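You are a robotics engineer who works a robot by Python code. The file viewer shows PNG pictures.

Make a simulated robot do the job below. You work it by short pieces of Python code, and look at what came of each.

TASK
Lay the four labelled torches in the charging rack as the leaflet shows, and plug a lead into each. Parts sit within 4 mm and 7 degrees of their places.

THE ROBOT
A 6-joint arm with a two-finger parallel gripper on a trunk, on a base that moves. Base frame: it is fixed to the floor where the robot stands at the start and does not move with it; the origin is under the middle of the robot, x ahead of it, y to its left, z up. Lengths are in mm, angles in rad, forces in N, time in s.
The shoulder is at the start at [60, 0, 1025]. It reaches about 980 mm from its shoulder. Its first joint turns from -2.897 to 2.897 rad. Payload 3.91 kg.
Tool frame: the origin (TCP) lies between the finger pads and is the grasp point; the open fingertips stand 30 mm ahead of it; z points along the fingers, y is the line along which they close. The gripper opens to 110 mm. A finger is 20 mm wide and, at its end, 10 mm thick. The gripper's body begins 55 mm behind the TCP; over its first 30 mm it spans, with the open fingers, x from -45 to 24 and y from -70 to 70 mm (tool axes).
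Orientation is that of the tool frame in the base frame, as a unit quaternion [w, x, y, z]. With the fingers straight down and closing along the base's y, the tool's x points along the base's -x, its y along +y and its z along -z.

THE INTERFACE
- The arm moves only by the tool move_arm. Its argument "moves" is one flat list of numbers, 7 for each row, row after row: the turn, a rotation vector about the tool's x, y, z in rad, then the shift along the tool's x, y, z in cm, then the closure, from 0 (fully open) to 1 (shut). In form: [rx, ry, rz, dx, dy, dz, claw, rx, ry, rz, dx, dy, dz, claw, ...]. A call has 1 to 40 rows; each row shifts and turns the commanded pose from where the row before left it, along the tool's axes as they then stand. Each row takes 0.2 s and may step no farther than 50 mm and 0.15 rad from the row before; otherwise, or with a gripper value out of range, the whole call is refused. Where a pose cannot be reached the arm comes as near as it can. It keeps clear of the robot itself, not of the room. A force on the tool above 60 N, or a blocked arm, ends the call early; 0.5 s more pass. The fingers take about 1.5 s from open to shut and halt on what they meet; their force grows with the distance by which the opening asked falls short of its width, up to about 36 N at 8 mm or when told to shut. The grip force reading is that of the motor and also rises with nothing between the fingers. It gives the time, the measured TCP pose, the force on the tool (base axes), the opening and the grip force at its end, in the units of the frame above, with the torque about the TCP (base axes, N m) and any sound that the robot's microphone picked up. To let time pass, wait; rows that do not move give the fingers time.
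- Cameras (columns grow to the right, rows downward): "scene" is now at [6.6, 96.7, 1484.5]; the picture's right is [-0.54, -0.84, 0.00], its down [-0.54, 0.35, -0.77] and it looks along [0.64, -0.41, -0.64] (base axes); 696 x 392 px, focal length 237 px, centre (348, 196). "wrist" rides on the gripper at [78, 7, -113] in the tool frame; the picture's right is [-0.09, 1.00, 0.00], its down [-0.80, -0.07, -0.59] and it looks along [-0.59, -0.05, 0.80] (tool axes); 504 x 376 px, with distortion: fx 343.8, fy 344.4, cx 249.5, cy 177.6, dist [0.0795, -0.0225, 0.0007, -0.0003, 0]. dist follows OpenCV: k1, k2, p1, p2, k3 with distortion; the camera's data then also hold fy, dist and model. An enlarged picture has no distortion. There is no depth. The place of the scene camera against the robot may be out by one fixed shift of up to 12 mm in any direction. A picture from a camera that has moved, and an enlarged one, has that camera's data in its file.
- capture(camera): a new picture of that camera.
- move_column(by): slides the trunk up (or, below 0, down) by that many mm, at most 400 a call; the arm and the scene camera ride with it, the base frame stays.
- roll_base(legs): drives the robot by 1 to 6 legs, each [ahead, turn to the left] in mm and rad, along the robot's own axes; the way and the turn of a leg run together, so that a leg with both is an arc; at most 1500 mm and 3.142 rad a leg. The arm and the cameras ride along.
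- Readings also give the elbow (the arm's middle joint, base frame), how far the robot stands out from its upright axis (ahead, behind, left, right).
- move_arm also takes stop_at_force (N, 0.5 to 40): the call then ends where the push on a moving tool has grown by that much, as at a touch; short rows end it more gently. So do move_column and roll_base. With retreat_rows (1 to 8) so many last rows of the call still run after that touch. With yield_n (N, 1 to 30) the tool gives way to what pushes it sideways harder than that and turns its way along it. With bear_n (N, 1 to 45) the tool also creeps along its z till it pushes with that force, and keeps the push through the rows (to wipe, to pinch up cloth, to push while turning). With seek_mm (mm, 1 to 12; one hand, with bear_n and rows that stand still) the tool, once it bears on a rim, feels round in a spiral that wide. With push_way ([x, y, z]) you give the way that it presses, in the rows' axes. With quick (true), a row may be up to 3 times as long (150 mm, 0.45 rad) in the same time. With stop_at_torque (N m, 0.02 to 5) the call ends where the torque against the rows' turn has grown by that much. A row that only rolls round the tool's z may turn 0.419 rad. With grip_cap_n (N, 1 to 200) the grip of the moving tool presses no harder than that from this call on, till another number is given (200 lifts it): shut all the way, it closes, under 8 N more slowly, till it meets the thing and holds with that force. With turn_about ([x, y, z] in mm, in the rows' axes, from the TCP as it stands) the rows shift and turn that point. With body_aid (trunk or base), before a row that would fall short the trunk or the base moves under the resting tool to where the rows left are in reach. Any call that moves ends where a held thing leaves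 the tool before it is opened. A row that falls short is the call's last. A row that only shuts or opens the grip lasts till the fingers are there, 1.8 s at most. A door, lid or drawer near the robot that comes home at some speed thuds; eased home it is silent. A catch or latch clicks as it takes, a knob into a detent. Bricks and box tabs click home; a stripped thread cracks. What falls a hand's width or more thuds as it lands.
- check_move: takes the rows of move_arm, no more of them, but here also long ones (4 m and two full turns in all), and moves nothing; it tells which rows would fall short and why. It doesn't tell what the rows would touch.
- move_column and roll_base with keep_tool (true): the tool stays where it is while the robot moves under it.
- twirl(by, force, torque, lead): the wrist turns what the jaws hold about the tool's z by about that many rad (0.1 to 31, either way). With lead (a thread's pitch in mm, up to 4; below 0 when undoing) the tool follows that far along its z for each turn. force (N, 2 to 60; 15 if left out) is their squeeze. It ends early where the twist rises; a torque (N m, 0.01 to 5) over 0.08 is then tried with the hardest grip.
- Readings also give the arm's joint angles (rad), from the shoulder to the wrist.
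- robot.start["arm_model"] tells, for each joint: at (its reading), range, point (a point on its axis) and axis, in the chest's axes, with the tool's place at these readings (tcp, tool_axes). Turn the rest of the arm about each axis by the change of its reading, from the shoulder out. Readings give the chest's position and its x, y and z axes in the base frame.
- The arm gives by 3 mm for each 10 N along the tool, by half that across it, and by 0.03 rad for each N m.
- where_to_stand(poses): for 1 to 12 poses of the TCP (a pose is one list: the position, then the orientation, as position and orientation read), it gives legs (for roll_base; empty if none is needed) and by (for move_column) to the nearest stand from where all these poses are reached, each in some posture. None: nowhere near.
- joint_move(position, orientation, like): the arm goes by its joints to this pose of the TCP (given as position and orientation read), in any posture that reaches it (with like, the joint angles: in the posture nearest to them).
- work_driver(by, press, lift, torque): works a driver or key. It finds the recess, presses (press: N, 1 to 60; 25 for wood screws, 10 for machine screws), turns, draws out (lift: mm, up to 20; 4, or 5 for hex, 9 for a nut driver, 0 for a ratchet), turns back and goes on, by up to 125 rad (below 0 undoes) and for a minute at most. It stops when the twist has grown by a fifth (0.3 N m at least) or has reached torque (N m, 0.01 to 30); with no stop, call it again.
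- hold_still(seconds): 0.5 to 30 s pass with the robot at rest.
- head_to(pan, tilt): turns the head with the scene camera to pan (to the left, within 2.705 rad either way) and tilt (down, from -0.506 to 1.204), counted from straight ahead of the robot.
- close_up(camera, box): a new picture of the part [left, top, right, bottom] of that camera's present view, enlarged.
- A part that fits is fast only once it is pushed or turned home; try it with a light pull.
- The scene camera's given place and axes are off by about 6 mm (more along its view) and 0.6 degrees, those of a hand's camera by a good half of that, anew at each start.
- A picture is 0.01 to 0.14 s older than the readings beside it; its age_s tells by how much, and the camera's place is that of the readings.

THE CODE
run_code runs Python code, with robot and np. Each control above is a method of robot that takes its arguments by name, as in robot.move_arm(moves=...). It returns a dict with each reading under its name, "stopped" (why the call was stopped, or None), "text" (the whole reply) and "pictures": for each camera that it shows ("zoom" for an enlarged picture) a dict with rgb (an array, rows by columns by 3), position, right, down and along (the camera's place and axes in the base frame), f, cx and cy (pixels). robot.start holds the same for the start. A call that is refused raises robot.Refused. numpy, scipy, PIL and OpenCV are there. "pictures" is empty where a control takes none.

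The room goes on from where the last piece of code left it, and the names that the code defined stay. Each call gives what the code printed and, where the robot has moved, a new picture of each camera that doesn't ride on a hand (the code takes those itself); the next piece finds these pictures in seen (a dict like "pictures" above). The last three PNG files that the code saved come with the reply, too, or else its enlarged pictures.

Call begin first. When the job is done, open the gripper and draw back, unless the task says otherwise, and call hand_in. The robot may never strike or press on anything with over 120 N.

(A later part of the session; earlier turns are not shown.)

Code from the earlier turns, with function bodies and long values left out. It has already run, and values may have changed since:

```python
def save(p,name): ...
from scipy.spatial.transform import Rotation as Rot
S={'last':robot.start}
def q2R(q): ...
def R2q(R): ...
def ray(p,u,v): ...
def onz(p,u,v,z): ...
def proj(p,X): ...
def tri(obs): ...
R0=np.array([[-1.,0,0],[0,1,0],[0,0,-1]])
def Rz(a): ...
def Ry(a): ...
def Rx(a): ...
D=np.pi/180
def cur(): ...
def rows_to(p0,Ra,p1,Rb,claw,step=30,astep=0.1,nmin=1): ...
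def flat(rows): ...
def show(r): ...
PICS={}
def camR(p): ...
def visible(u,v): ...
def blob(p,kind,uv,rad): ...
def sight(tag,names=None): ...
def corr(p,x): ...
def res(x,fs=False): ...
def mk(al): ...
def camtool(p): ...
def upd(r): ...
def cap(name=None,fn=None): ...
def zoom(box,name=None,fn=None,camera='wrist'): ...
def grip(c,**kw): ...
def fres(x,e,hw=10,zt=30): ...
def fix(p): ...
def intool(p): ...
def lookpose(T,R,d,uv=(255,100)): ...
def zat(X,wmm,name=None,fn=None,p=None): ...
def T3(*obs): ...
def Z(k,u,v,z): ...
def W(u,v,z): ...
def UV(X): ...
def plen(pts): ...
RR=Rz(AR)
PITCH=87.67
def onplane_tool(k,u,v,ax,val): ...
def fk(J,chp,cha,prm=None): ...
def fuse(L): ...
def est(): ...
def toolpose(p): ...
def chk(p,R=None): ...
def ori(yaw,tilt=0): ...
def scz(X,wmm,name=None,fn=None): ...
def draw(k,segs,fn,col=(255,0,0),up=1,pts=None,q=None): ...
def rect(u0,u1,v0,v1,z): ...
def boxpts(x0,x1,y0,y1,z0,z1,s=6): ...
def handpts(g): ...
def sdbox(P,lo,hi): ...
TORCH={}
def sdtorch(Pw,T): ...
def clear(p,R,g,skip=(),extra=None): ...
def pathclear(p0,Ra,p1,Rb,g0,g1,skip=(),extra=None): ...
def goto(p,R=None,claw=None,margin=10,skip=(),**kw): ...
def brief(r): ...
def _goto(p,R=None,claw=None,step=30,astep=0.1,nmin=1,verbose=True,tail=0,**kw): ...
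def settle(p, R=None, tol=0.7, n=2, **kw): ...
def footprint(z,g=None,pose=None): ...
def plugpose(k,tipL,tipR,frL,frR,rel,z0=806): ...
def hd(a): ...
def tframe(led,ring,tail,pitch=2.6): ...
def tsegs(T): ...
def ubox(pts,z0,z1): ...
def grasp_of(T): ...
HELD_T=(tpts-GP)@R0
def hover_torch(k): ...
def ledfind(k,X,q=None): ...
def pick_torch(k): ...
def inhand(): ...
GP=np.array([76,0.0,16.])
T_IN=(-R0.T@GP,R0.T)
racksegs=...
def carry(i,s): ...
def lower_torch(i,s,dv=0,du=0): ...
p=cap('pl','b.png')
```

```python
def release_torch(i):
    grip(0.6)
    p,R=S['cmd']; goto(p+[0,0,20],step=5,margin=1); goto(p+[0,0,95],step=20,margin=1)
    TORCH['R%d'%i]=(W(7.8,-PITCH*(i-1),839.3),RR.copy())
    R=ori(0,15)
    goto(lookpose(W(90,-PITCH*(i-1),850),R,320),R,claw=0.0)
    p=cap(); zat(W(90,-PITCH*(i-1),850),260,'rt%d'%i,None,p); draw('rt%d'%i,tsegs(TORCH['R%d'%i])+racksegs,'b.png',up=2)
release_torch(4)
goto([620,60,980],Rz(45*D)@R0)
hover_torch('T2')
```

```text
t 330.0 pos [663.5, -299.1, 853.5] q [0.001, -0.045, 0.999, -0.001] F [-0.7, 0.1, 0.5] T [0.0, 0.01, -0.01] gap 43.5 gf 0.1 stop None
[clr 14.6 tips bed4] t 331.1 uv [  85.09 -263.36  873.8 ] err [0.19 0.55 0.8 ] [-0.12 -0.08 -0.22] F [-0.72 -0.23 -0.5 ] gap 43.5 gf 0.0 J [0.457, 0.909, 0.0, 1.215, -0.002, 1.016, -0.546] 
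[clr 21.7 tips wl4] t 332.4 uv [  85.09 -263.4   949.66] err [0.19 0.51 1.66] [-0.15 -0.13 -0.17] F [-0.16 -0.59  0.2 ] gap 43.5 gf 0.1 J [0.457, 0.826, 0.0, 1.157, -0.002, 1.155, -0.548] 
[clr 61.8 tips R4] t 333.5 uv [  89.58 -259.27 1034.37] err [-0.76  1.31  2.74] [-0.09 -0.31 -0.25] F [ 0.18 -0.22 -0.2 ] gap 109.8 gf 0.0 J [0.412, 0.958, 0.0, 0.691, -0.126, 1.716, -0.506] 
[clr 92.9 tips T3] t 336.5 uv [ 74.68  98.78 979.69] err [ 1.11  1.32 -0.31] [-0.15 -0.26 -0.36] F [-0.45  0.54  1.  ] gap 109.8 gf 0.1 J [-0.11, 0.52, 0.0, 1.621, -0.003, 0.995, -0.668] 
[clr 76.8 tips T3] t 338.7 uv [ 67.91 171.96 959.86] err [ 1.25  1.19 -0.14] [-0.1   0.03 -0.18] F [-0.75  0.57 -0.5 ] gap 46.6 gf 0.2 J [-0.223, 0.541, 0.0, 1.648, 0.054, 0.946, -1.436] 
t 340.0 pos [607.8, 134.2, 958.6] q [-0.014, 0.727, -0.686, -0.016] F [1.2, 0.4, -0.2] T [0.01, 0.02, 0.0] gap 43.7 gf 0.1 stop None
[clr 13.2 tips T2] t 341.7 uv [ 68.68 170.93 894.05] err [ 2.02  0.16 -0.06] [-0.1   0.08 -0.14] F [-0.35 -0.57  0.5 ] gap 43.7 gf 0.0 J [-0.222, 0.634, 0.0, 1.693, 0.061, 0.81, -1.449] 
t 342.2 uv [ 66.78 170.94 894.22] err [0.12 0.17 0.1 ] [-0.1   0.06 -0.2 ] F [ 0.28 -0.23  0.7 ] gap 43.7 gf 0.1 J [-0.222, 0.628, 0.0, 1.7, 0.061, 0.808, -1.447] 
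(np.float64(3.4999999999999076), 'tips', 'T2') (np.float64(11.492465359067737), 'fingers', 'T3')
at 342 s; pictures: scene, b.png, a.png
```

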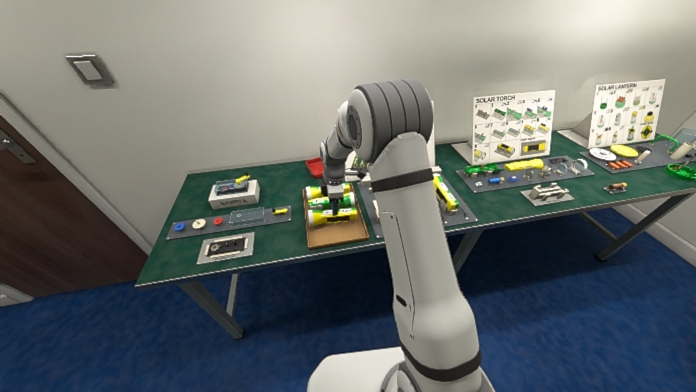

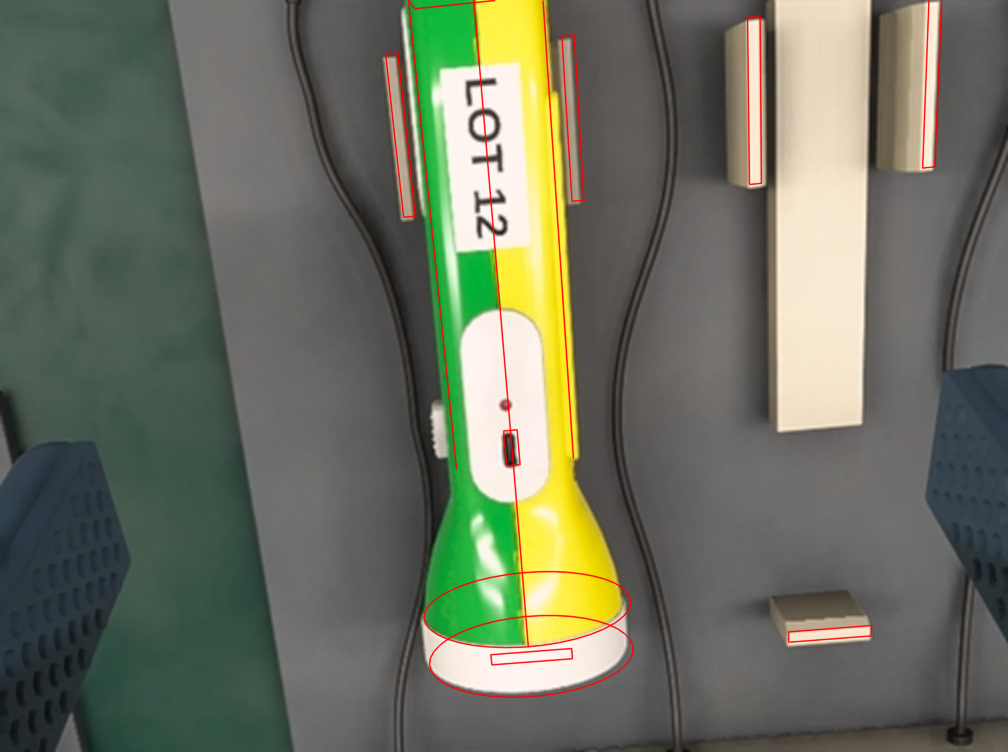

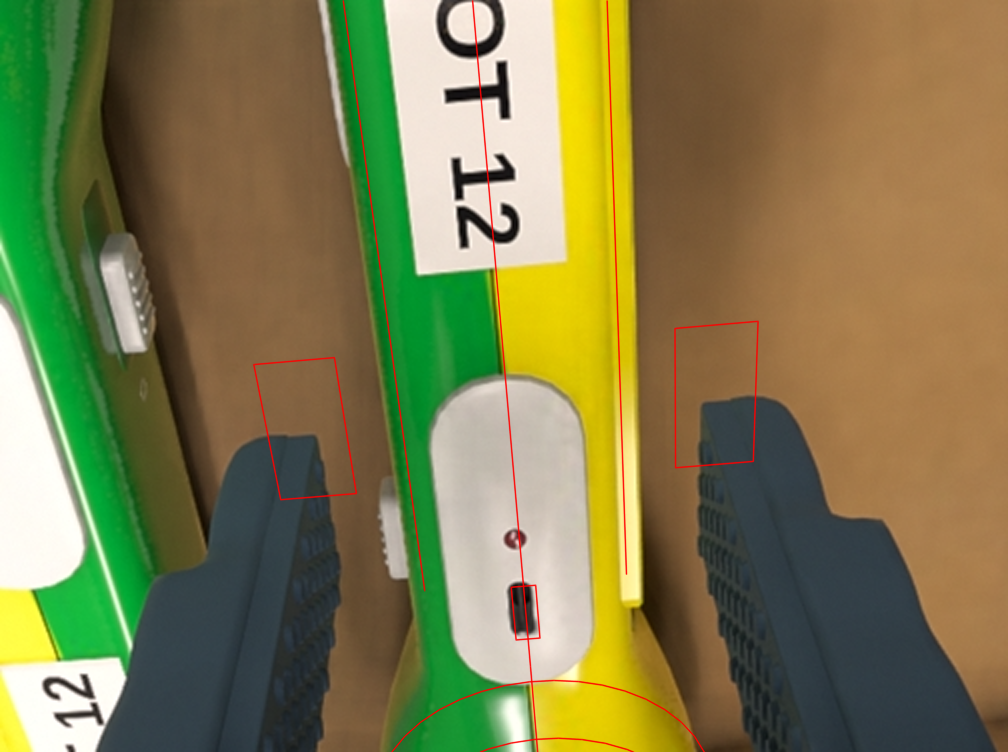

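```python
def inhand():
    z=zoom([190,110,330,215],'ihb')
    draw('ihb',tsegs(T_IN),'b.png',up=1,q=intool('ihb'))
    X=T_IN[0]+T_IN[1]@[93.6,0,23.2]; b,uv=ledfind('ihb',X,intool('ihb'))
    Xm=onz(intool('ihb'),b[1],b[2],X[2]); print('LED in tool',Xm,'expected',X); return 93.6+Xm[0]
pick_torch('T2'); s=inhand(); print(s); assert abs(s-76)<3
carry(3,s)
```

```text
[clr 3.3 tips T2] t 345.5 uv [ 67.02 171.37 844.29] err [0.37 0.61 0.17] [-0.13  0.05 -0.14] F [-0.63 -0.24  0.1 ] gap 43.7 gf 0.1 J [-0.223, 0.71, 0.0, 1.714, 0.066, 0.712, -1.456] 
t 347.4 pos [606.3, 133.0, 843.8] q [-0.016, 0.727, -0.686, -0.013] F [-0.3, 0.0, 1.0] T [0.0, 0.04, 0.02] gap 33.9 gf 21.3 stop None
F gripped [-0.47, 0.26, 0.62]
[clr 16.5 fingers T3] t 349.7 uv [ 67.36 171.69 869.71] err [0.71 0.92 0.59] [-0.2  -0.36 -0.21] F [ 0.94 -0.69 -1.2 ] gap 33.9 gf 21.4 J [-0.225, 0.665, 0.0, 1.716, 0.059, 0.749, -1.445] 
F lifted [-0.07, -0.21, -1.16] [-0.02, 0.05, 0.0] 33.9
[clr 10.6 held trayL] t 352.4 uv [ 66.36 171.66 950.19] err [-0.3   0.89  1.07] [-0.2  -0.35 -0.15] F [-0.3   0.03 -1.7 ] gap 33.9 gf 21.1 J [-0.225, 0.546, 0.0, 1.669, 0.051, 0.915, -1.435] 
LED in tool [-15.81   0.07  -7.2 ] expected [-17.6   0.   -7.2]
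77.78960620438731
[clr 58.9 held T3] t 354.9 uv [ 59.77  98.42 955.95] err [-0.14 -0.32  0.95] [ 0.05 -0.25 -0.07] F [-0.14 -0.39 -0.8 ] gap 33.9 gf 21.4 J [-0.101, 0.513, 0.0, 1.709, 0.028, 0.906, -0.777] 
[clr 46.9 held T3] t 357.7 uv [  84.78 -174.75  947.85] err [-0.81  0.59  2.85] [ 0.07 -0.15  0.08] F [-0.09  0.11 -1.8 ] gap 33.9 gf 21.1 J [0.34, 0.717, 0.0, 1.367, 0.003, 1.058, -0.436] 
[clr 6.5 held head3] t 359.6 uv [  85.05 -175.45  885.88] err [-0.54 -0.11  1.88] [ 0.03 -0.22  0.13] F [-0.74  0.67 -1.  ] gap 33.9 gf 21.4 J [0.34, 0.792, 0.0, 1.41, 0.003, 0.937, -0.438] 
t 360.3 uv [  85.87 -174.59  883.56] err [ 0.28  0.75 -0.44] [ 0.06 -0.17  0.1 ] F [ 0.64  0.44 -1.4 ] gap 33.9 gf 21.1 J [0.339, 0.796, 0.0, 1.41, 0.003, 0.935, -0.436] 
t 360.8 uv [  86.38 -174.9   884.14] err [0.79 0.44 0.14] [ 0.09 -0.07 -0.34] F [-0.2   0.02 -0.3 ] gap 33.9 gf 21.3 J [0.339, 0.796, 0.0, 1.407, 0.002, 0.937, -0.428]
at 361 s; pictures: scene, b.png, a.png
```

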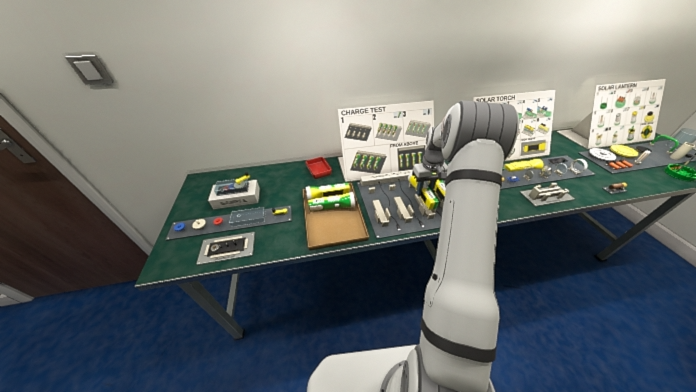

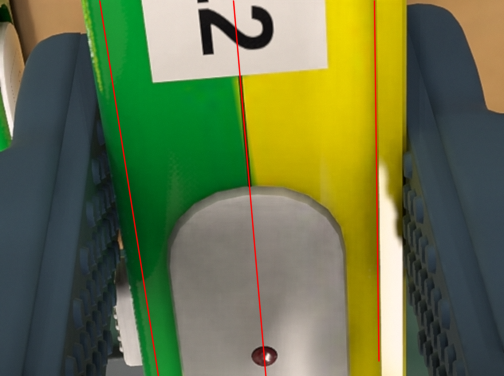

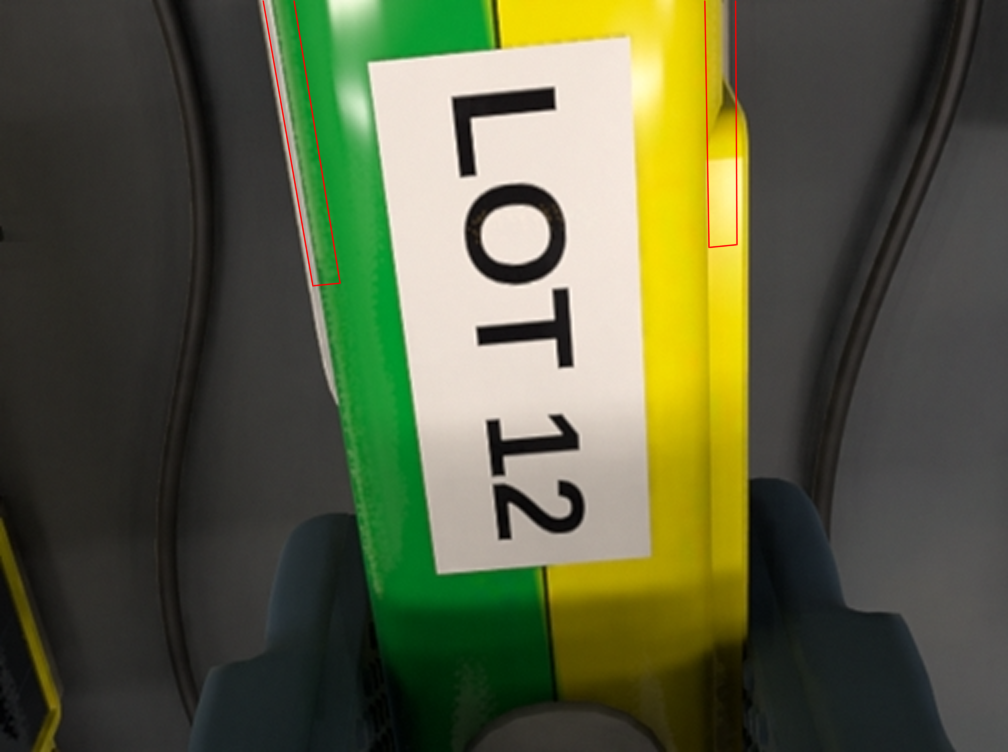

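```python
lower_torch(3,s,dv=-0.3,du=-0.4)
assert est()[0][2]<857.5
release_torch(3)
goto([660,40,980],Rz(-40*D)@R0)
hover_torch('T3')
```

```text
[clr 23.5 tips wl3] t 361.6 uv [  86.24 -175.44  883.27] err [1.05 0.2  1.27] [ 0.1  -0.05 -0.34] F [ 0.82  0.22 -0.6 ] gap 33.9 gf 21.3 J [0.339, 0.798, 0.0, 1.408, 0.002, 0.935, -0.428] 
[clr 6.8 tips bed3] t 365.9 uv [  85.36 -175.79  856.41] err [ 0.17 -0.15  3.41] [-0.04  0.18 -0.42] F [0.81 1.13 1.9 ] gap 33.9 gf 20.9 J [0.34, 0.838, 0.0, 1.414, -0.002, 0.894, -0.426] 
F [0.5  0.14 2.61] T [-0.    0.21 -0.02]
[  85.35 -175.77  856.17]
t 368.2 pos [657.5, -210.6, 856.2] q [-0.002, -0.043, 0.999, -0.001] F [0.6, 1.1, -0.2] T [0.0, -0.01, 0.01] gap 43.7 gf 0.1 stop None
[clr 15.1 tips bed3] t 369.4 uv [  85.84 -174.89  874.22] err [0.65 0.75 1.22] [-0.02  0.26 -0.39] F [-0.49  0.15  0.8 ] gap 43.7 gf 0.1 J [0.337, 0.812, 0.0, 1.41, -0.002, 0.925, -0.424] 
[clr 22.0 tips wl3] t 370.5 uv [  87.96 -175.53  949.89] err [2.77 0.11 1.89] [-0.05  0.21 -0.45] F [-0.19  1.22 -0.8 ] gap 43.7 gf 0.1 J [0.337, 0.723, 0.0, 1.349, -0.002, 1.073, -0.422] 
[clr 61.8 tips R3] t 371.7 uv [  91.2  -171.59 1034.35] err [0.86 1.33 2.72] [-0.3   0.28 -0.44] F [0.07 0.7  0.3 ] gap 109.6 gf 0.0 J [0.297, 0.813, 0.0, 0.969, -0.105, 1.607, -0.374] 
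[clr 91.2 tips T3] t 374.1 uv [113.65  74.98 981.7 ] err [2.12 1.16 1.7 ] [-0.12  0.13 -0.32] F [ 1.15 -0.61  0.3 ] gap 109.6 gf 0.0 J [-0.07, 0.611, 0.0, 1.459, -0.002, 1.073, 0.773] 
[clr 77.2 tips T4] t 376.5 uv [137.35 182.24 961.16] err [1.9  0.02 1.16] [-0.29  0.14 -0.53] F [-0.7   0.07  0.5 ] gap 43.6 gf 0.1 J [-0.255, 0.714, 0.0, 1.337, -0.056, 1.105, 1.815] 
t 377.3 pos [675.7, 150.7, 961.4] q [0.017, 0.694, 0.719, -0.018] F [-0.3, 0.5, -0.1] T [0.0, -0.01, 0.02] gap 43.6 gf 0.1 stop None
[clr 13.2 tips T3] t 379.0 uv [137.12 182.73 895.22] err [1.67 0.51 1.15] [-0.24  0.08 -0.5 ] F [ 0.07 -0.31  0.2 ] gap 43.6 gf 0.1 J [-0.257, 0.789, 0.0, 1.389, -0.059, 0.976, 1.824] 
t 379.8 uv [136.3  182.12 893.83] err [ 0.85 -0.09 -0.24] [ 0.2  -0.01  0.07] F [0.34 0.37 0.2 ] gap 43.6 gf 0.1 J [-0.253, 0.787, 0.0, 1.398, -0.051, 0.967, 1.806] 
t 380.3 uv [135.63 182.86 894.74] err [0.18 0.64 0.67] [ 0.2  -0.04  0.07] F [ 0.46 -0.44 -0.8 ] gap 43.6 gf 0.0 J [-0.255, 0.784, 0.0, 1.4, -0.051, 0.967, 1.808] 
(np.float64(3.4999999999999254), 'fingers', 'T3') (np.float64(10.58295187788611), 'fingers', 'T4')
at 380 s; pictures: scene, b.png, a.png
```

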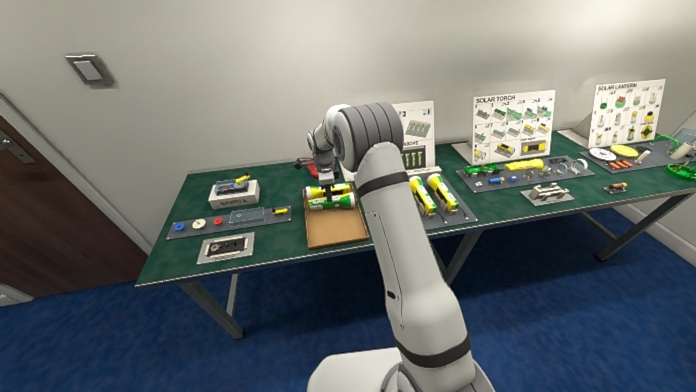

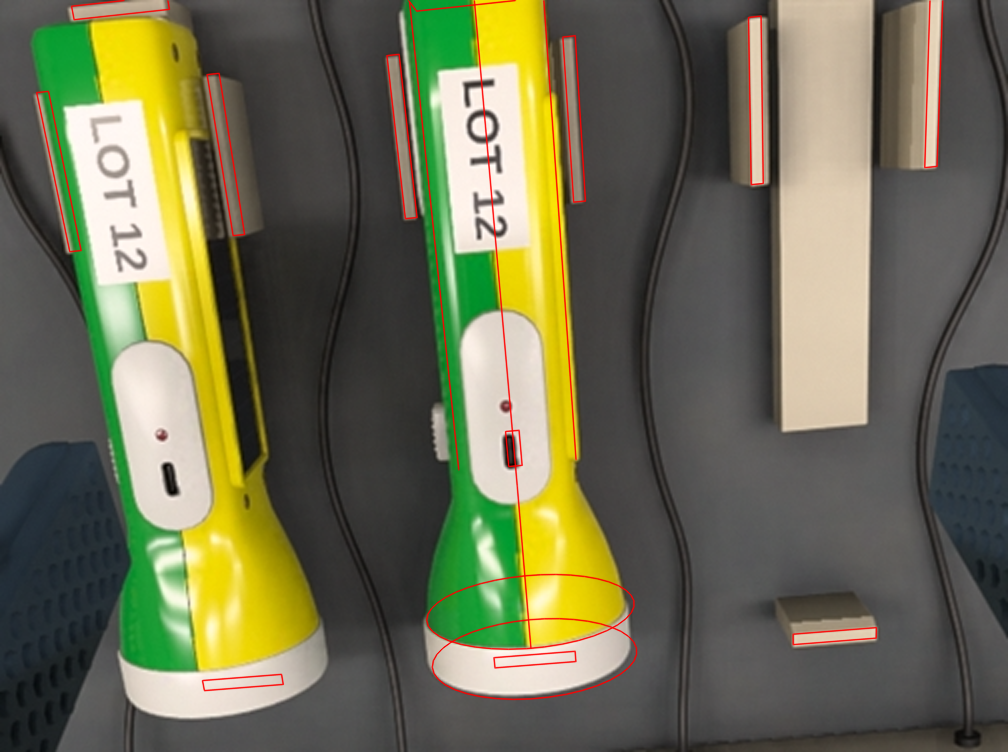

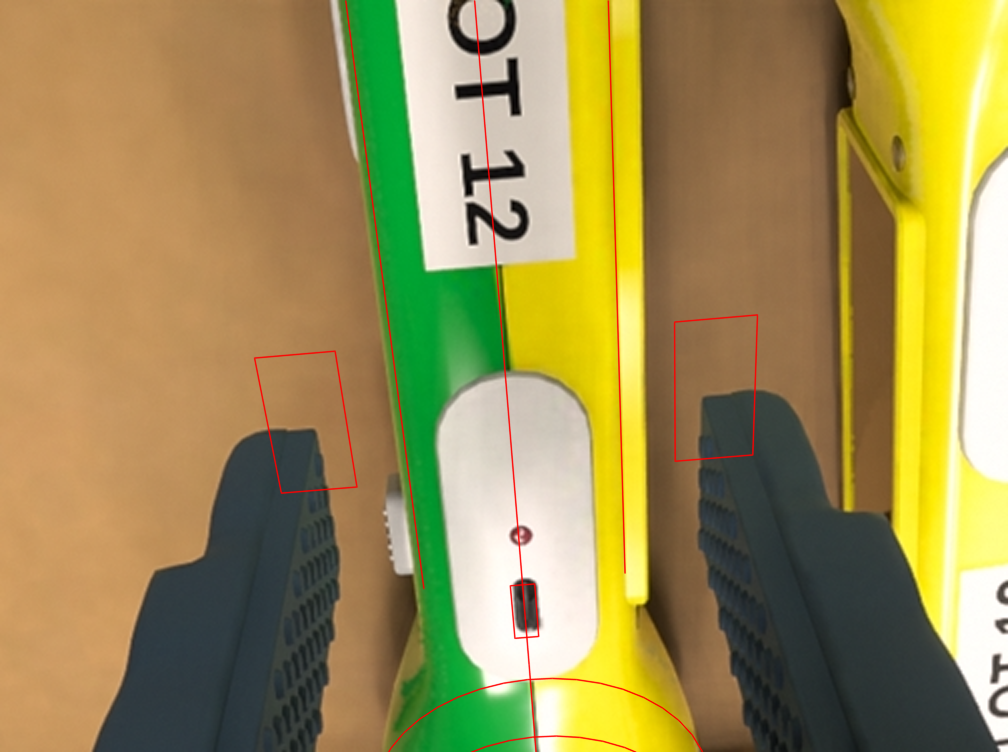

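```python
pick_torch('T3'); s=inhand(); print(s); assert abs(s-76)<3
carry(2,s)
```

```text
[clr 3.3 fingers T3] t 383.3 uv [135.7  182.02 845.25] err [ 0.25 -0.19  1.18] [ 0.21 -0.04  0.02] F [-0.39  0.14 -0.3 ] gap 43.6 gf 0.1 J [-0.253, 0.853, 0.0, 1.417, -0.054, 0.881, 1.813] 
t 384.8 pos [673.1, 150.2, 844.5] q [0.015, 0.691, 0.723, -0.014] F [0.5, 0.2, 0.5] T [0.02, -0.05, -0.02] gap 33.8 gf 20.9 stop None
F gripped [0.74, 0.32, 0.94]
[clr 15.7 fingers T4] t 387.1 uv [134.74 182.92 870.37] err [-0.71  0.7   1.31] [0.2  0.04 0.06] F [-0.2  -1.09 -0.9 ] gap 33.8 gf 21.6 J [-0.255, 0.817, 0.0, 1.412, -0.051, 0.923, 1.81] 
F lifted [-0.01, 0.04, -1.3] [-0.01, 0.01, -0.02] 33.8
[clr 11.1 held trayR] t 389.6 uv [134.77 183.28 951.09] err [-0.68  1.06  2.02] [0.23 0.05 0.05] F [ 0.15  0.49 -1.6 ] gap 33.8 gf 20.9 J [-0.255, 0.716, 0.0, 1.361, -0.045, 1.075, 1.801] 
LED in tool [-16.21   0.01  -7.2 ] expected [-17.6   0.   -7.2]
77.39013376335684
[clr 61.0 held T4] t 392.3 uv [103.53  95.05 956.97] err [0.09 0.38 1.97] [-0.2   0.05  0.05] F [ 0.33  0.27 -0.5 ] gap 33.8 gf 21.6 J [-0.112, 0.609, 0.0, 1.536, -0.033, 0.99, 0.845] 
[clr 65.6 held R3] t 394.8 uv [ 86.   -88.04 946.59] err [ 0.81 -0.37  1.59] [ 0.07 -0.24  0.18] F [-1.12 -0.2  -1.1 ] gap 33.8 gf 22.1 J [0.208, 0.644, 0.0, 1.504, 0.002, 0.99, -0.305] 
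[clr 6.5 held head2] t 396.7 uv [ 85.76 -87.04 885.06] err [0.57 0.63 1.06] [-0.04 -0.25  0.18] F [ 0.32  0.17 -2.  ] gap 33.8 gf 22.3 J [0.204, 0.724, 0.0, 1.546, 0.0, 0.867, -0.302] 
t 397.3 uv [ 86.12 -87.66 884.24] err [0.93 0.01 0.24] [0.12 0.37 0.12] F [-0.49  1.15 -1.9 ] gap 33.8 gf 21.7 J [0.206, 0.73, 0.0, 1.536, 0.0, 0.881, -0.302] 
t 397.9 uv [ 84.26 -88.41 885.17] err [-0.93 -0.74  1.17] [ 0.06 -0.09 -0.42] F [ 0.39 -0.14 -1.4 ] gap 33.8 gf 21.4 J [0.208, 0.724, 0.0, 1.548, 0.0, 0.869, -0.295] 
t 398.4 uv [ 83.93 -88.13 884.73] err [-1.26 -0.46  0.73] [ 0.   -0.02  0.12] F [-0.22 -0.18 -1.3 ] gap 33.8 gf 22.0 J [0.208, 0.724, 0.0, 1.548, 0.0, 0.869, -0.304]
at 398 s; pictures: scene, b.png, a.png
```

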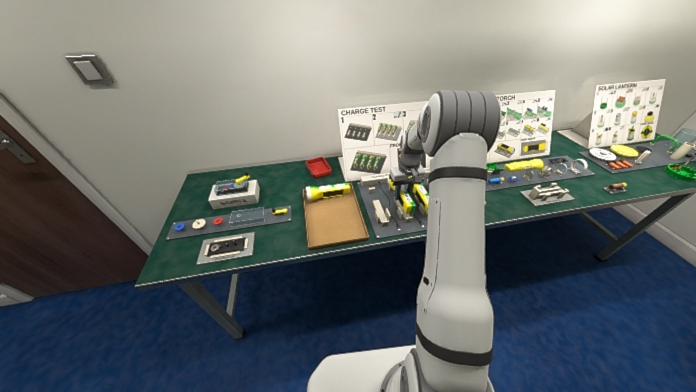

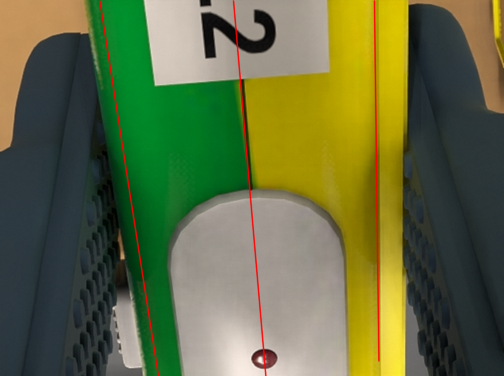

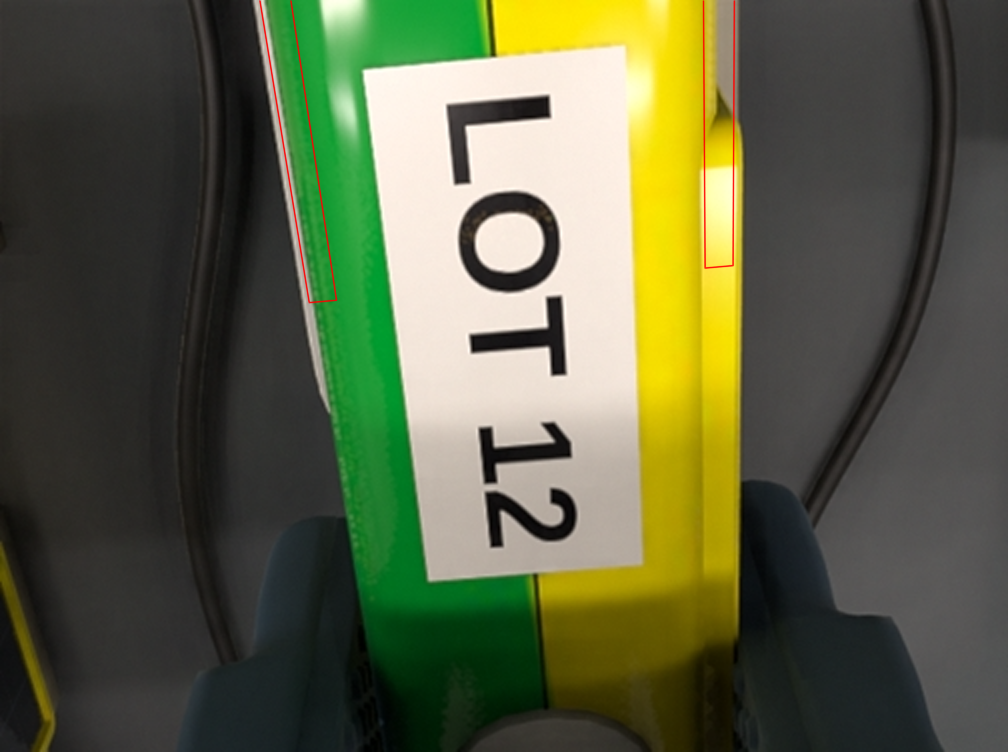

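```python
lower_torch(2,s,dv=0.7,du=0.9)
assert est()[0][2]<857.5
release_torch(2)
goto([700,60,985],Rz(45*D)@R0)
hover_torch('T4')
```

```text
[clr 24.3 tips wr2] t 399.2 uv [ 86.02 -87.98 882.64] err [-0.07 -1.01  0.64] [ 0.   -0.03  0.12] F [-0.69  0.16 -1.5 ] gap 33.8 gf 21.8 J [0.206, 0.731, 0.0, 1.541, 0.0, 0.869, -0.302] 
[clr 6.5 tips bed2] t 401.7 uv [ 86.4  -88.   872.26] err [ 0.31 -1.03 19.26] [0.01 0.   0.18] F [-0.56  0.45 -1.4 ] gap 33.8 gf 21.7 J [0.206, 0.747, 0.0, 1.545, 0.0, 0.85, -0.304] STOP stopped in row 10: the force on the tool changed by as much as was asked; the commanded po
F [-1.   -0.32 -1.08] T [-0.01  0.05  0.01]
[ 85.95 -86.99 871.05]
Traceback (most recent call last):
  File "code70", line 3, in <module>
    assert est()[0][2]<857.5
           ^^^^^^^^^^^^^^^^^
AssertionError
at 402 s; pictures: scene
```

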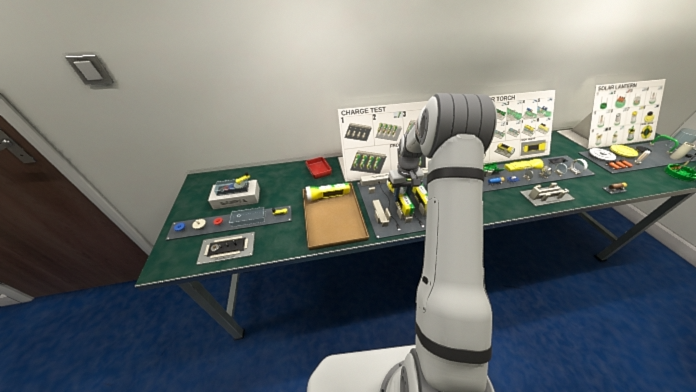

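```python
p,R=S['cmd']; uv=UV(p); print(uv)
goto(W(uv[0]-1.5,uv[1],uv[2]),step=1,margin=1,tail=2)
r=goto(W(uv[0]-1.5,uv[1],853),step=1.2,stop_at_force=4,margin=1)
r=upd(robot.hold_still(seconds=0.6)); print('F',RR.T@np.array(r['mean force']),'T',RR.T@np.array(r['ft_torque'])); p=cap(); print(UV(est()[0]))
zat(W(35,-PITCH,840),100,'pla',None,p); draw('pla',racksegs,'a.png',up=2)
```

```text
[ 86.4  -88.   872.26]
[clr 18.9 tips wl2] t 403.2 uv [ 85.67 -87.11 871.7 ] err [ 0.77  0.89 -0.55] [-0.02 -0.05 -0.  ] F [ 0.31 -0.05 -1.33] gap 33.8 gf 21.6 J [0.204, 0.745, 0.0, 1.55, 0.0, 0.845, -0.302] 
[clr 6.8 tips bed2] t 407.3 uv [ 85.19 -87.21 855.94] err [0.29 0.8  2.94] [-0.    0.   -0.06] F [ 0.05 -0.51 -0.6 ] gap 33.8 gf 21.3 J [0.206, 0.768, 0.0, 1.555, 0.0, 0.819, -0.302] STOP stopped in row 17: the force on the tool changed by as much as was asked; the commanded po
F [-0.16  0.29 -1.17] T [-0.01  0.04 -0.05]
[ 85.3  -87.44 855.78]
at 408 s; pictures: scene, a.png
```

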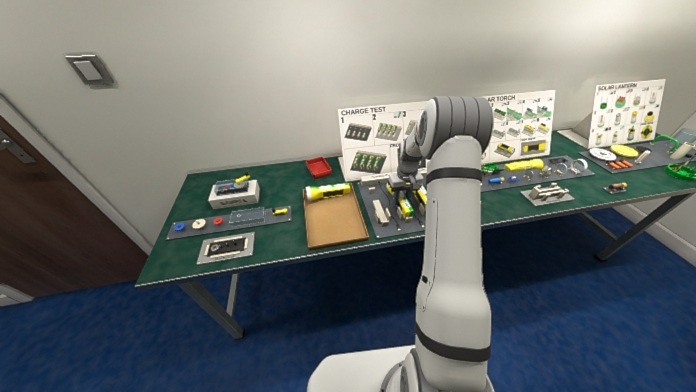

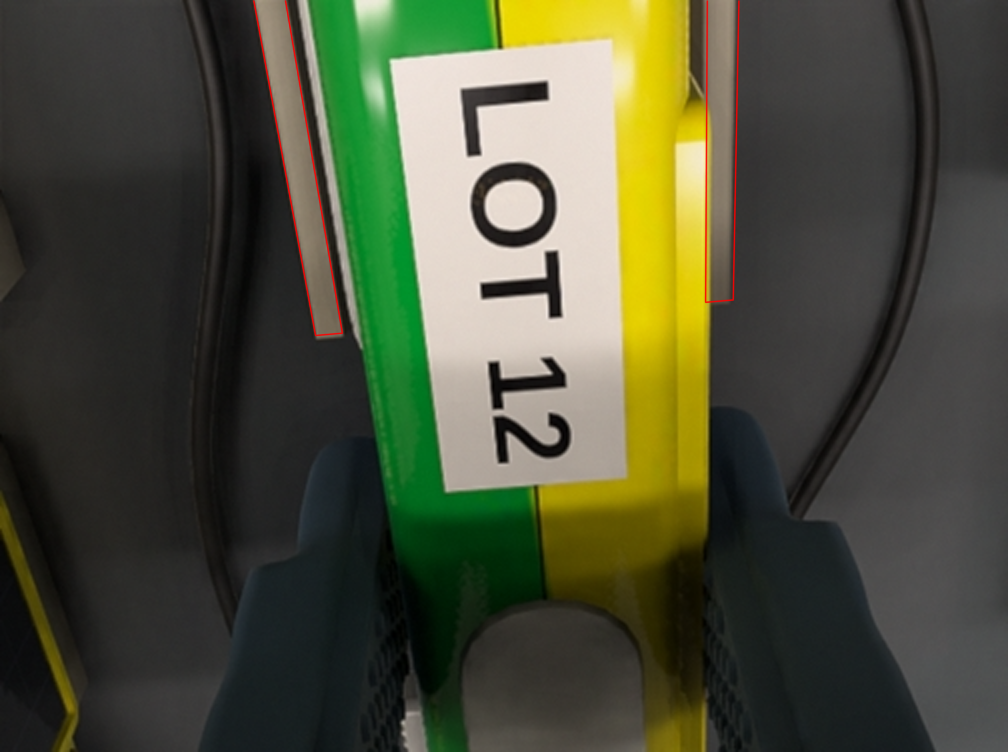

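```python
p,R=S['cmd']; goto(p+[0,0,-1.0],step=0.5,margin=1,tail=1)
release_torch(2)
goto([700,60,985],Rz(45*D)@R0)
hover_torch('T4')
```

```text
[clr 8.2 tips bed2] t 408.6 uv [ 84.31 -87.45 855.89] err [-0.88 -0.24  0.95] [-0.03  0.15 -0.02] F [ 1.03 -0.8   1.5 ] gap 33.8 gf 21.6 J [0.206, 0.768, 0.0, 1.555, -0.002, 0.82, -0.3] 
t 409.9 pos [647.9, -122.0, 855.2] q [-0.002, -0.049, 0.999, 0.0] F [-0.7, -0.3, -0.6] T [-0.01, 0.0, -0.02] gap 43.5 gf 0.2 stop None
[clr 16.5 tips bed2] t 411.1 uv [ 84.72 -86.68 874.92] err [-0.47  0.53 -0.02] [-0.03  0.15  0.09] F [ 0.35 -0.54 -0.3 ] gap 43.5 gf 0.1 J [0.204, 0.74, 0.0, 1.548, -0.002, 0.855, -0.3] 
[clr 23.0 tips wl2] t 412.4 uv [ 84.66 -86.42 948.93] err [-0.53  0.79 -1.01] [-0.02  0.19  0.09] F [ 0.5  -0.05 -0.2 ] gap 43.5 gf 0.1 J [0.204, 0.641, 0.0, 1.503, -0.002, 1.0, -0.3] 
[clr 63.6 tips R2] t 413.5 uv [  88.46  -85.6  1030.48] err [-1.88 -0.35 -1.15] [0.   0.1  0.21] F [ 0.29 -0.13 -0.6 ] gap 110.1 gf 0.2 J [0.178, 0.716, 0.0, 1.157, -0.07, 1.524, -0.262] 
[clr 112.0 tips R2] t 415.6 uv [153.21  90.07 984.12] err [-0.01  0.06 -0.88] [-0.2   0.1  -0.19] F [0.33 0.27 0.1 ] gap 110.1 gf 0.1 J [-0.094, 0.71, 0.0, 1.276, -0.003, 1.159, -0.686] 
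[clr 55.3 tips leaflet] t 418.0 uv [202.67 169.98 960.11] err [-1.35  1.26  0.11] [-0.32  0.15 -0.25] F [ 0.48 -0.25 -0.3 ] gap 43.7 gf 0.0 J [-0.197, 0.89, 0.0, 1.007, 0.042, 1.246, -1.522] 
t 418.7 pos [741.7, 144.3, 959.6] q [-0.011, 0.756, -0.654, -0.016] F [-0.6, 0.1, 0.6] T [0.0, -0.01, 0.02] gap 43.7 gf 0.0 stop None
[clr 13.2 tips T4] t 420.6 uv [202.85 169.42 892.68] err [-1.17  0.7  -1.51] [-0.35  0.27  0.2 ] F [ 0.12 -0.82 -1.  ] gap 43.7 gf 0.1 J [-0.195, 0.953, 0.0, 1.072, 0.045, 1.121, -1.536] 
t 421.3 uv [203.6  169.27 894.04] err [-0.42  0.55 -0.16] [ 0.13 -0.33 -0.24] F [ 0.16 -0.42 -0.7 ] gap 43.7 gf 0.2 J [-0.194, 0.949, 0.0, 1.077, 0.052, 1.108, -1.534] 
t 422.1 uv [204.8  167.64 894.02] err [ 0.78 -1.07 -0.18] [ 0.13 -0.07  0.  ] F [ 0.4  -1.04  0.6 ] gap 43.7 gf 0.1 J [-0.192, 0.953, 0.0, 1.068, 0.052, 1.117, -1.541] 
(np.float64(3.1080156518373485), 'tips', 'trayB') (np.float64(3.1080156518373485), 'tips', 'trayB')
at 422 s; pictures: scene, b.png, a.png
```

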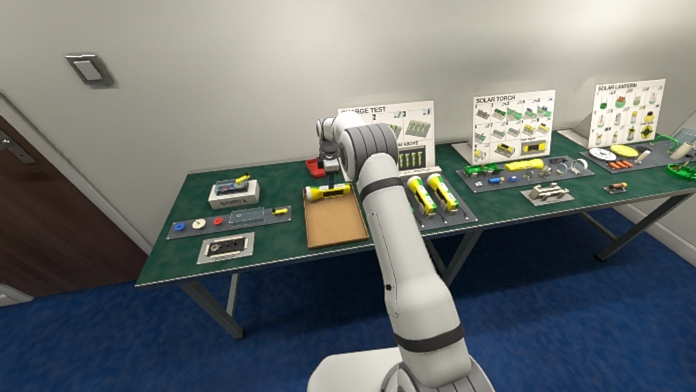

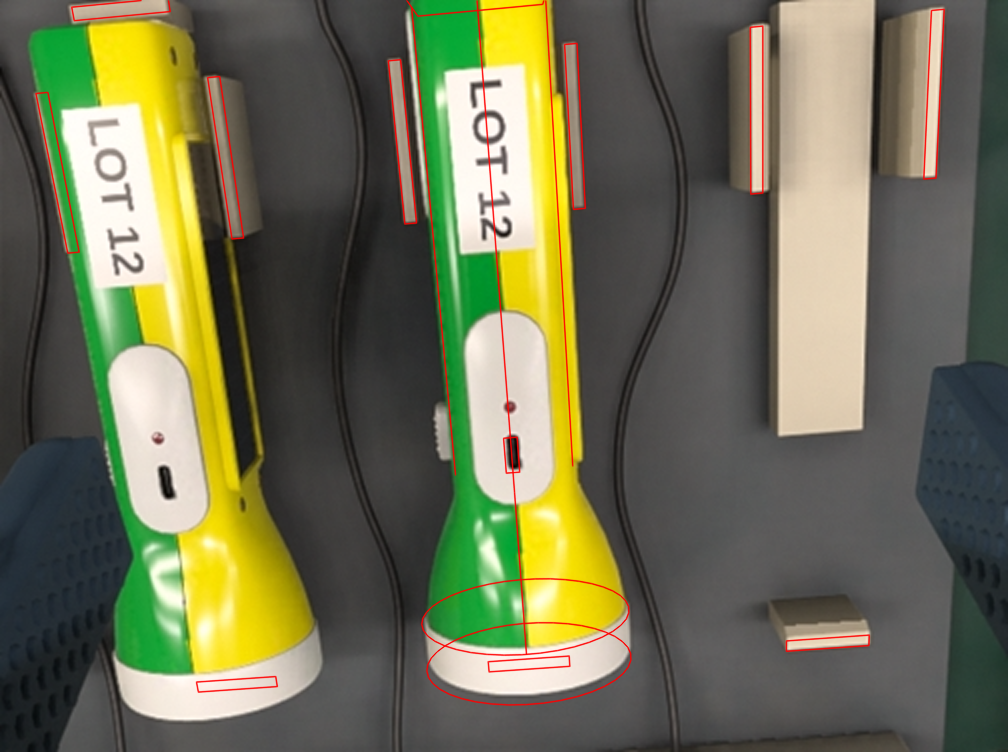

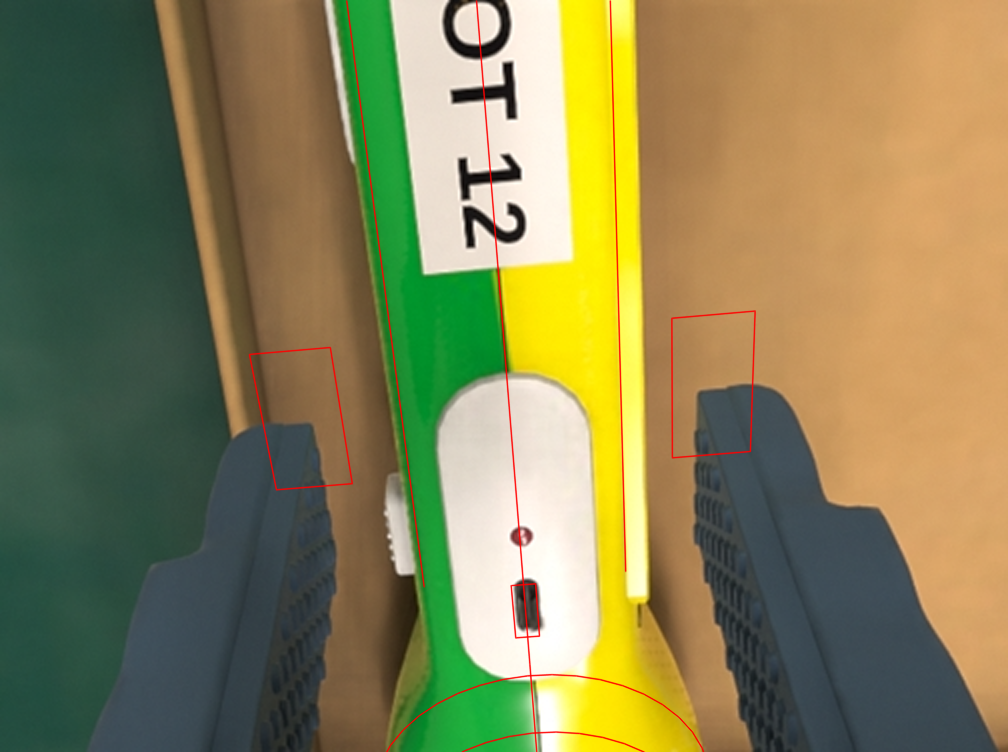

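```python
pick_torch('T4'); s=inhand(); print(s); assert abs(s-76)<3
carry(1,s)
```

```text
[clr 3.3 tips trayB] t 425.2 uv [204.71 165.75 845.6 ] err [ 0.69 -2.97  1.41] [ 0.13 -0.08 -0.05] F [ 0.74  0.43 -0.2 ] gap 43.7 gf 0.1 J [-0.188, 1.012, 0.0, 1.089, 0.054, 1.037, -1.548] 
t 427.3 pos [743.4, 140.9, 845.1] q [-0.016, 0.754, -0.656, -0.018] F [-0.1, -0.1, 0.3] T [-0.01, 0.02, 0.01] gap 33.6 gf 21.0 stop None
F gripped [0.05, -0.12, -0.15]
[clr 8.3 tips trayB] t 429.6 uv [204.52 168.01 870.19] err [ 0.51 -0.71  0.99] [ 0.1  -0.01  0.01] F [ 0.04  0.4  -2.1 ] gap 33.6 gf 22.0 J [-0.192, 0.981, 0.0, 1.079, 0.052, 1.08, -1.543] 
F lifted [0.02, 0.21, -1.14] [-0.01, -0.04, 0.01] 33.6
[clr 11.8 held trayL] t 432.2 uv [203.74 168.19 951.  ] err [-0.27 -0.53  1.8 ] [ 0.11 -0.06 -0.02] F [-0.08  0.21 -0.5 ] gap 33.6 gf 21.1 J [-0.192, 0.897, 0.0, 1.018, 0.049, 1.223, -1.534] 
Traceback (most recent call last):
  File "code73", line 2, in <module>
    pick_torch('T4'); s=inhand(); print(s); assert abs(s-76)<3
                        ~~~~~~^^
  File "code67", line 6, in inhand
    Xm=onz(intool('ihb'),b[1],b[2],X[2]); print('LED in tool',Xm,'expected',X); return 93.6+Xm[0]
                         ~^^^
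TypeError: 'NoneType' object is not subscriptable
at 432 s; pictures: scene, b.png
```

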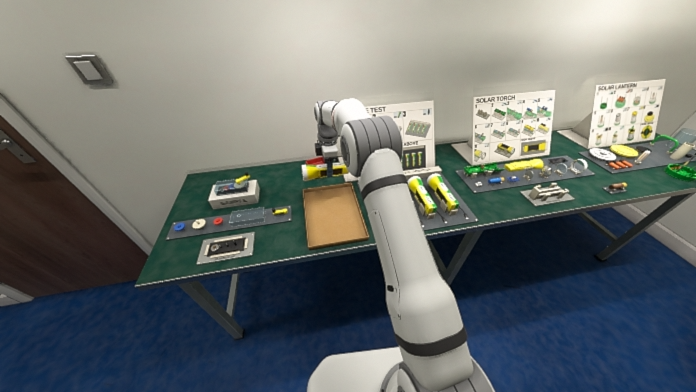

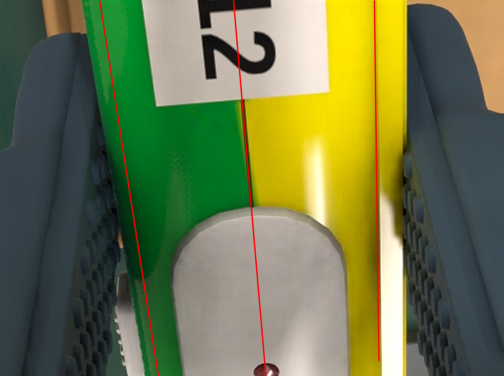

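```python
Xm=onz(intool('ihb'),266,373,-7.2); s=93.6+Xm[0]; print(Xm,s)
carry(1,s-0.5)
```

```text
[-18.5    0.12  -7.2 ] 75.09761538255401
[clr 84.0 held left] t 435.0 uv [103.85  93.76 957.25] err [ 0.41 -0.91  2.25] [ 0.19 -0.03  0.13] F [-0.14 -0.39 -1.7 ] gap 33.6 gf 21.1 J [-0.091, 0.609, 0.0, 1.538, 0.031, 0.986, -0.829] 
[clr 65.6 held R2] t 437.5 uv [ 83.38  -1.82 946.1 ] err [ 0.98 -1.82  1.1 ] [ 0.19 -0.02 -0.07] F [ 0.16 -0.42 -0.9 ] gap 33.6 gf 21.5 J [0.066, 0.597, 0.0, 1.59, 0.003, 0.955, -0.161] 
[clr 7.0 held head1] t 439.6 uv [ 83.27  -1.05 884.98] err [ 0.87 -1.05  0.98] [0.19 0.02 0.01] F [-0.82 -0.22 -1.3 ] gap 33.6 gf 20.7 J [0.065, 0.682, 0.0, 1.628, 0.003, 0.833, -0.161] 
t 440.0 uv [ 83.15  -1.16 884.44] err [ 0.75 -1.16  0.44] [ 0.19 -0.02  0.01] F [-0.14 -0.39 -1.7 ] gap 33.6 gf 21.4 J [0.065, 0.681, 0.0, 1.632, 0.003, 0.829, -0.161] 
t 440.5 uv [ 82.22   1.02 885.02] err [-0.18  1.02  1.02] [-0.29  0.09  0.01] F [-0.5   0.05 -1.5 ] gap 33.6 gf 21.0 J [0.059, 0.679, 0.0, 1.634, -0.009, 0.829, -0.147] 
t 441.2 uv [ 82.51  -0.37 883.84] err [ 0.12 -0.37 -0.16] [-0.34  0.21 -0.02] F [ 0.87  0.72 -1.3 ] gap 33.6 gf 21.2 J [0.061, 0.681, 0.0, 1.634, -0.009, 0.829, -0.148]
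at 441 s; pictures: scene, a.png
```

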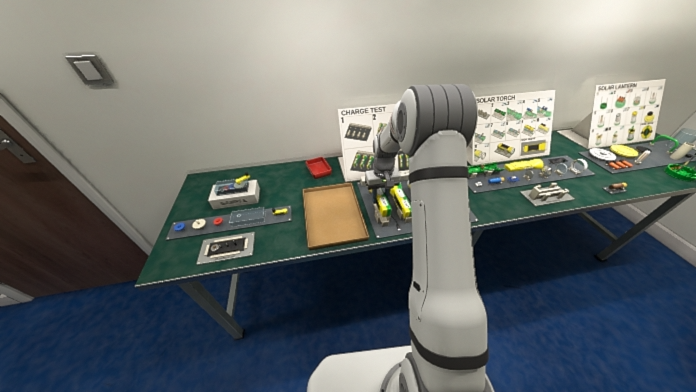

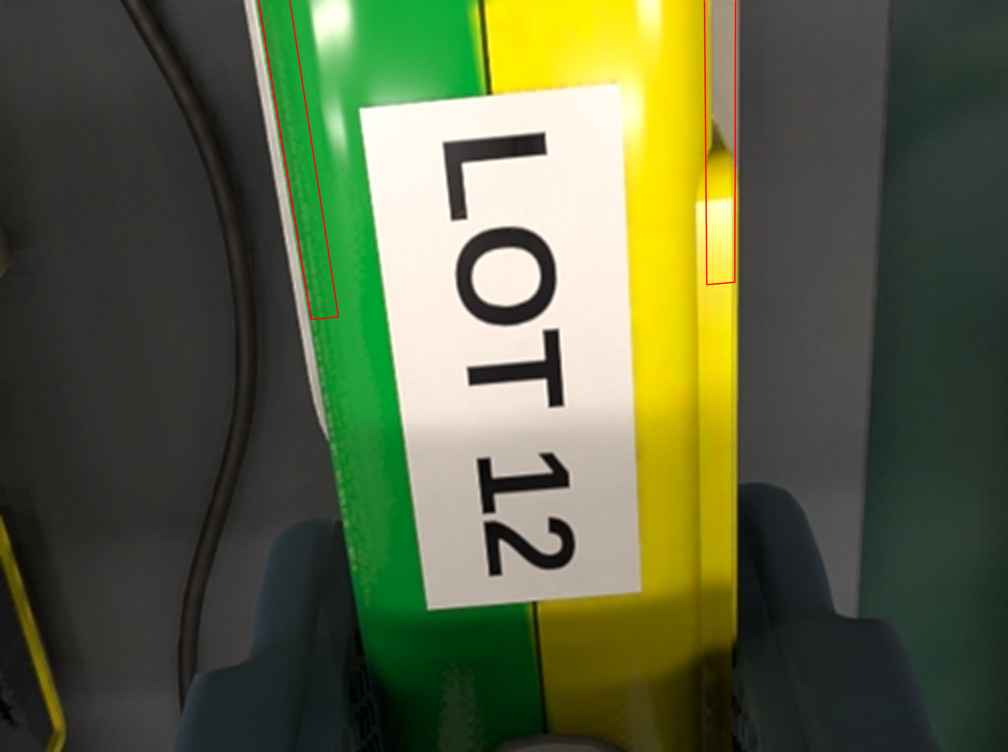

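```python
lower_torch(1,s-0.5,dv=0.5,du=0)
assert est()[0][2]<857.5
release_torch(1)
R=ori(0,20)
goto(lookpose(W(60,-135,830),R,400),R); cap('all2'); zoom([60,0,450,220],'all2a','a.png')
```

```text
[clr 21.4 tips wr1] t 442.1 uv [ 82.53   0.7  882.33] err [0.14 0.2  0.33] [-0.34  0.18  0.01] F [-0.13 -0.29 -1.2 ] gap 33.6 gf 21.3 J [0.059, 0.684, 0.0, 1.635, -0.009, 0.824, -0.147] 
[clr 6.6 tips bed1] t 446.9 uv [ 82.07   0.49 855.91] err [-0.33 -0.01  2.91] [-0.22 -0.16 -0.03] F [0.15 0.49 0.9 ] gap 33.6 gf 21.8 J [0.061, 0.724, 0.0, 1.646, -0.005, 0.77, -0.152] STOP stopped in row 20: the force on the tool changed by as much as was asked; the commanded po
F [-0.41 -0.29  0.91] T [-0.   -0.02  0.  ]
[ 82.39   0.31 855.72]
t 448.5 pos [636.0, -35.9, 855.3] q [0.001, -0.046, 0.999, -0.003] F [0.9, 0.5, -0.7] T [0.02, -0.02, 0.02] gap 43.8 gf 0.1 stop None
[clr 15.6 tips wr1] t 449.8 uv [ 81.98   0.44 875.43] err [-0.09 -0.05 -0.48] [-0.    0.01 -0.  ] F [-0.07  0.31  0.5 ] gap 43.8 gf 0.1 J [0.061, 0.693, 0.0, 1.641, -0.005, 0.806, -0.152] 
[clr 21.2 tips wl1] t 451.0 uv [ 83.59   0.31 950.61] err [ 1.52 -0.17 -0.3 ] [-0.07  0.07 -0.02] F [-0.38 -0.87  0.5 ] gap 43.8 gf 0.1 J [0.061, 0.59, 0.0, 1.59, -0.005, 0.96, -0.152] 
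[clr 64.5 tips R1] t 452.6 uv [  90.48    2.9  1029.76] err [ 0.14  0.48 -1.87] [0.18 0.01 0.15] F [0.28 0.88 0.4 ] gap 110.0 gf 0.0 J [0.044, 0.668, 0.0, 1.244, -0.033, 1.489, -0.134] 
[clr 140.0 tips R2] t 454.1 uv [  70.49 -131.55 1087.94] err [-0.31 -0.12 -2.78] [ 0.07 -0.14 -0.02] F [0.47 0.76 0.8 ] gap 110.0 gf 0.1 J [0.246, 0.733, 0.0, 0.983, -0.115, 1.752, -0.342]
at 454 s; pictures: scene, b.png, a.png
```

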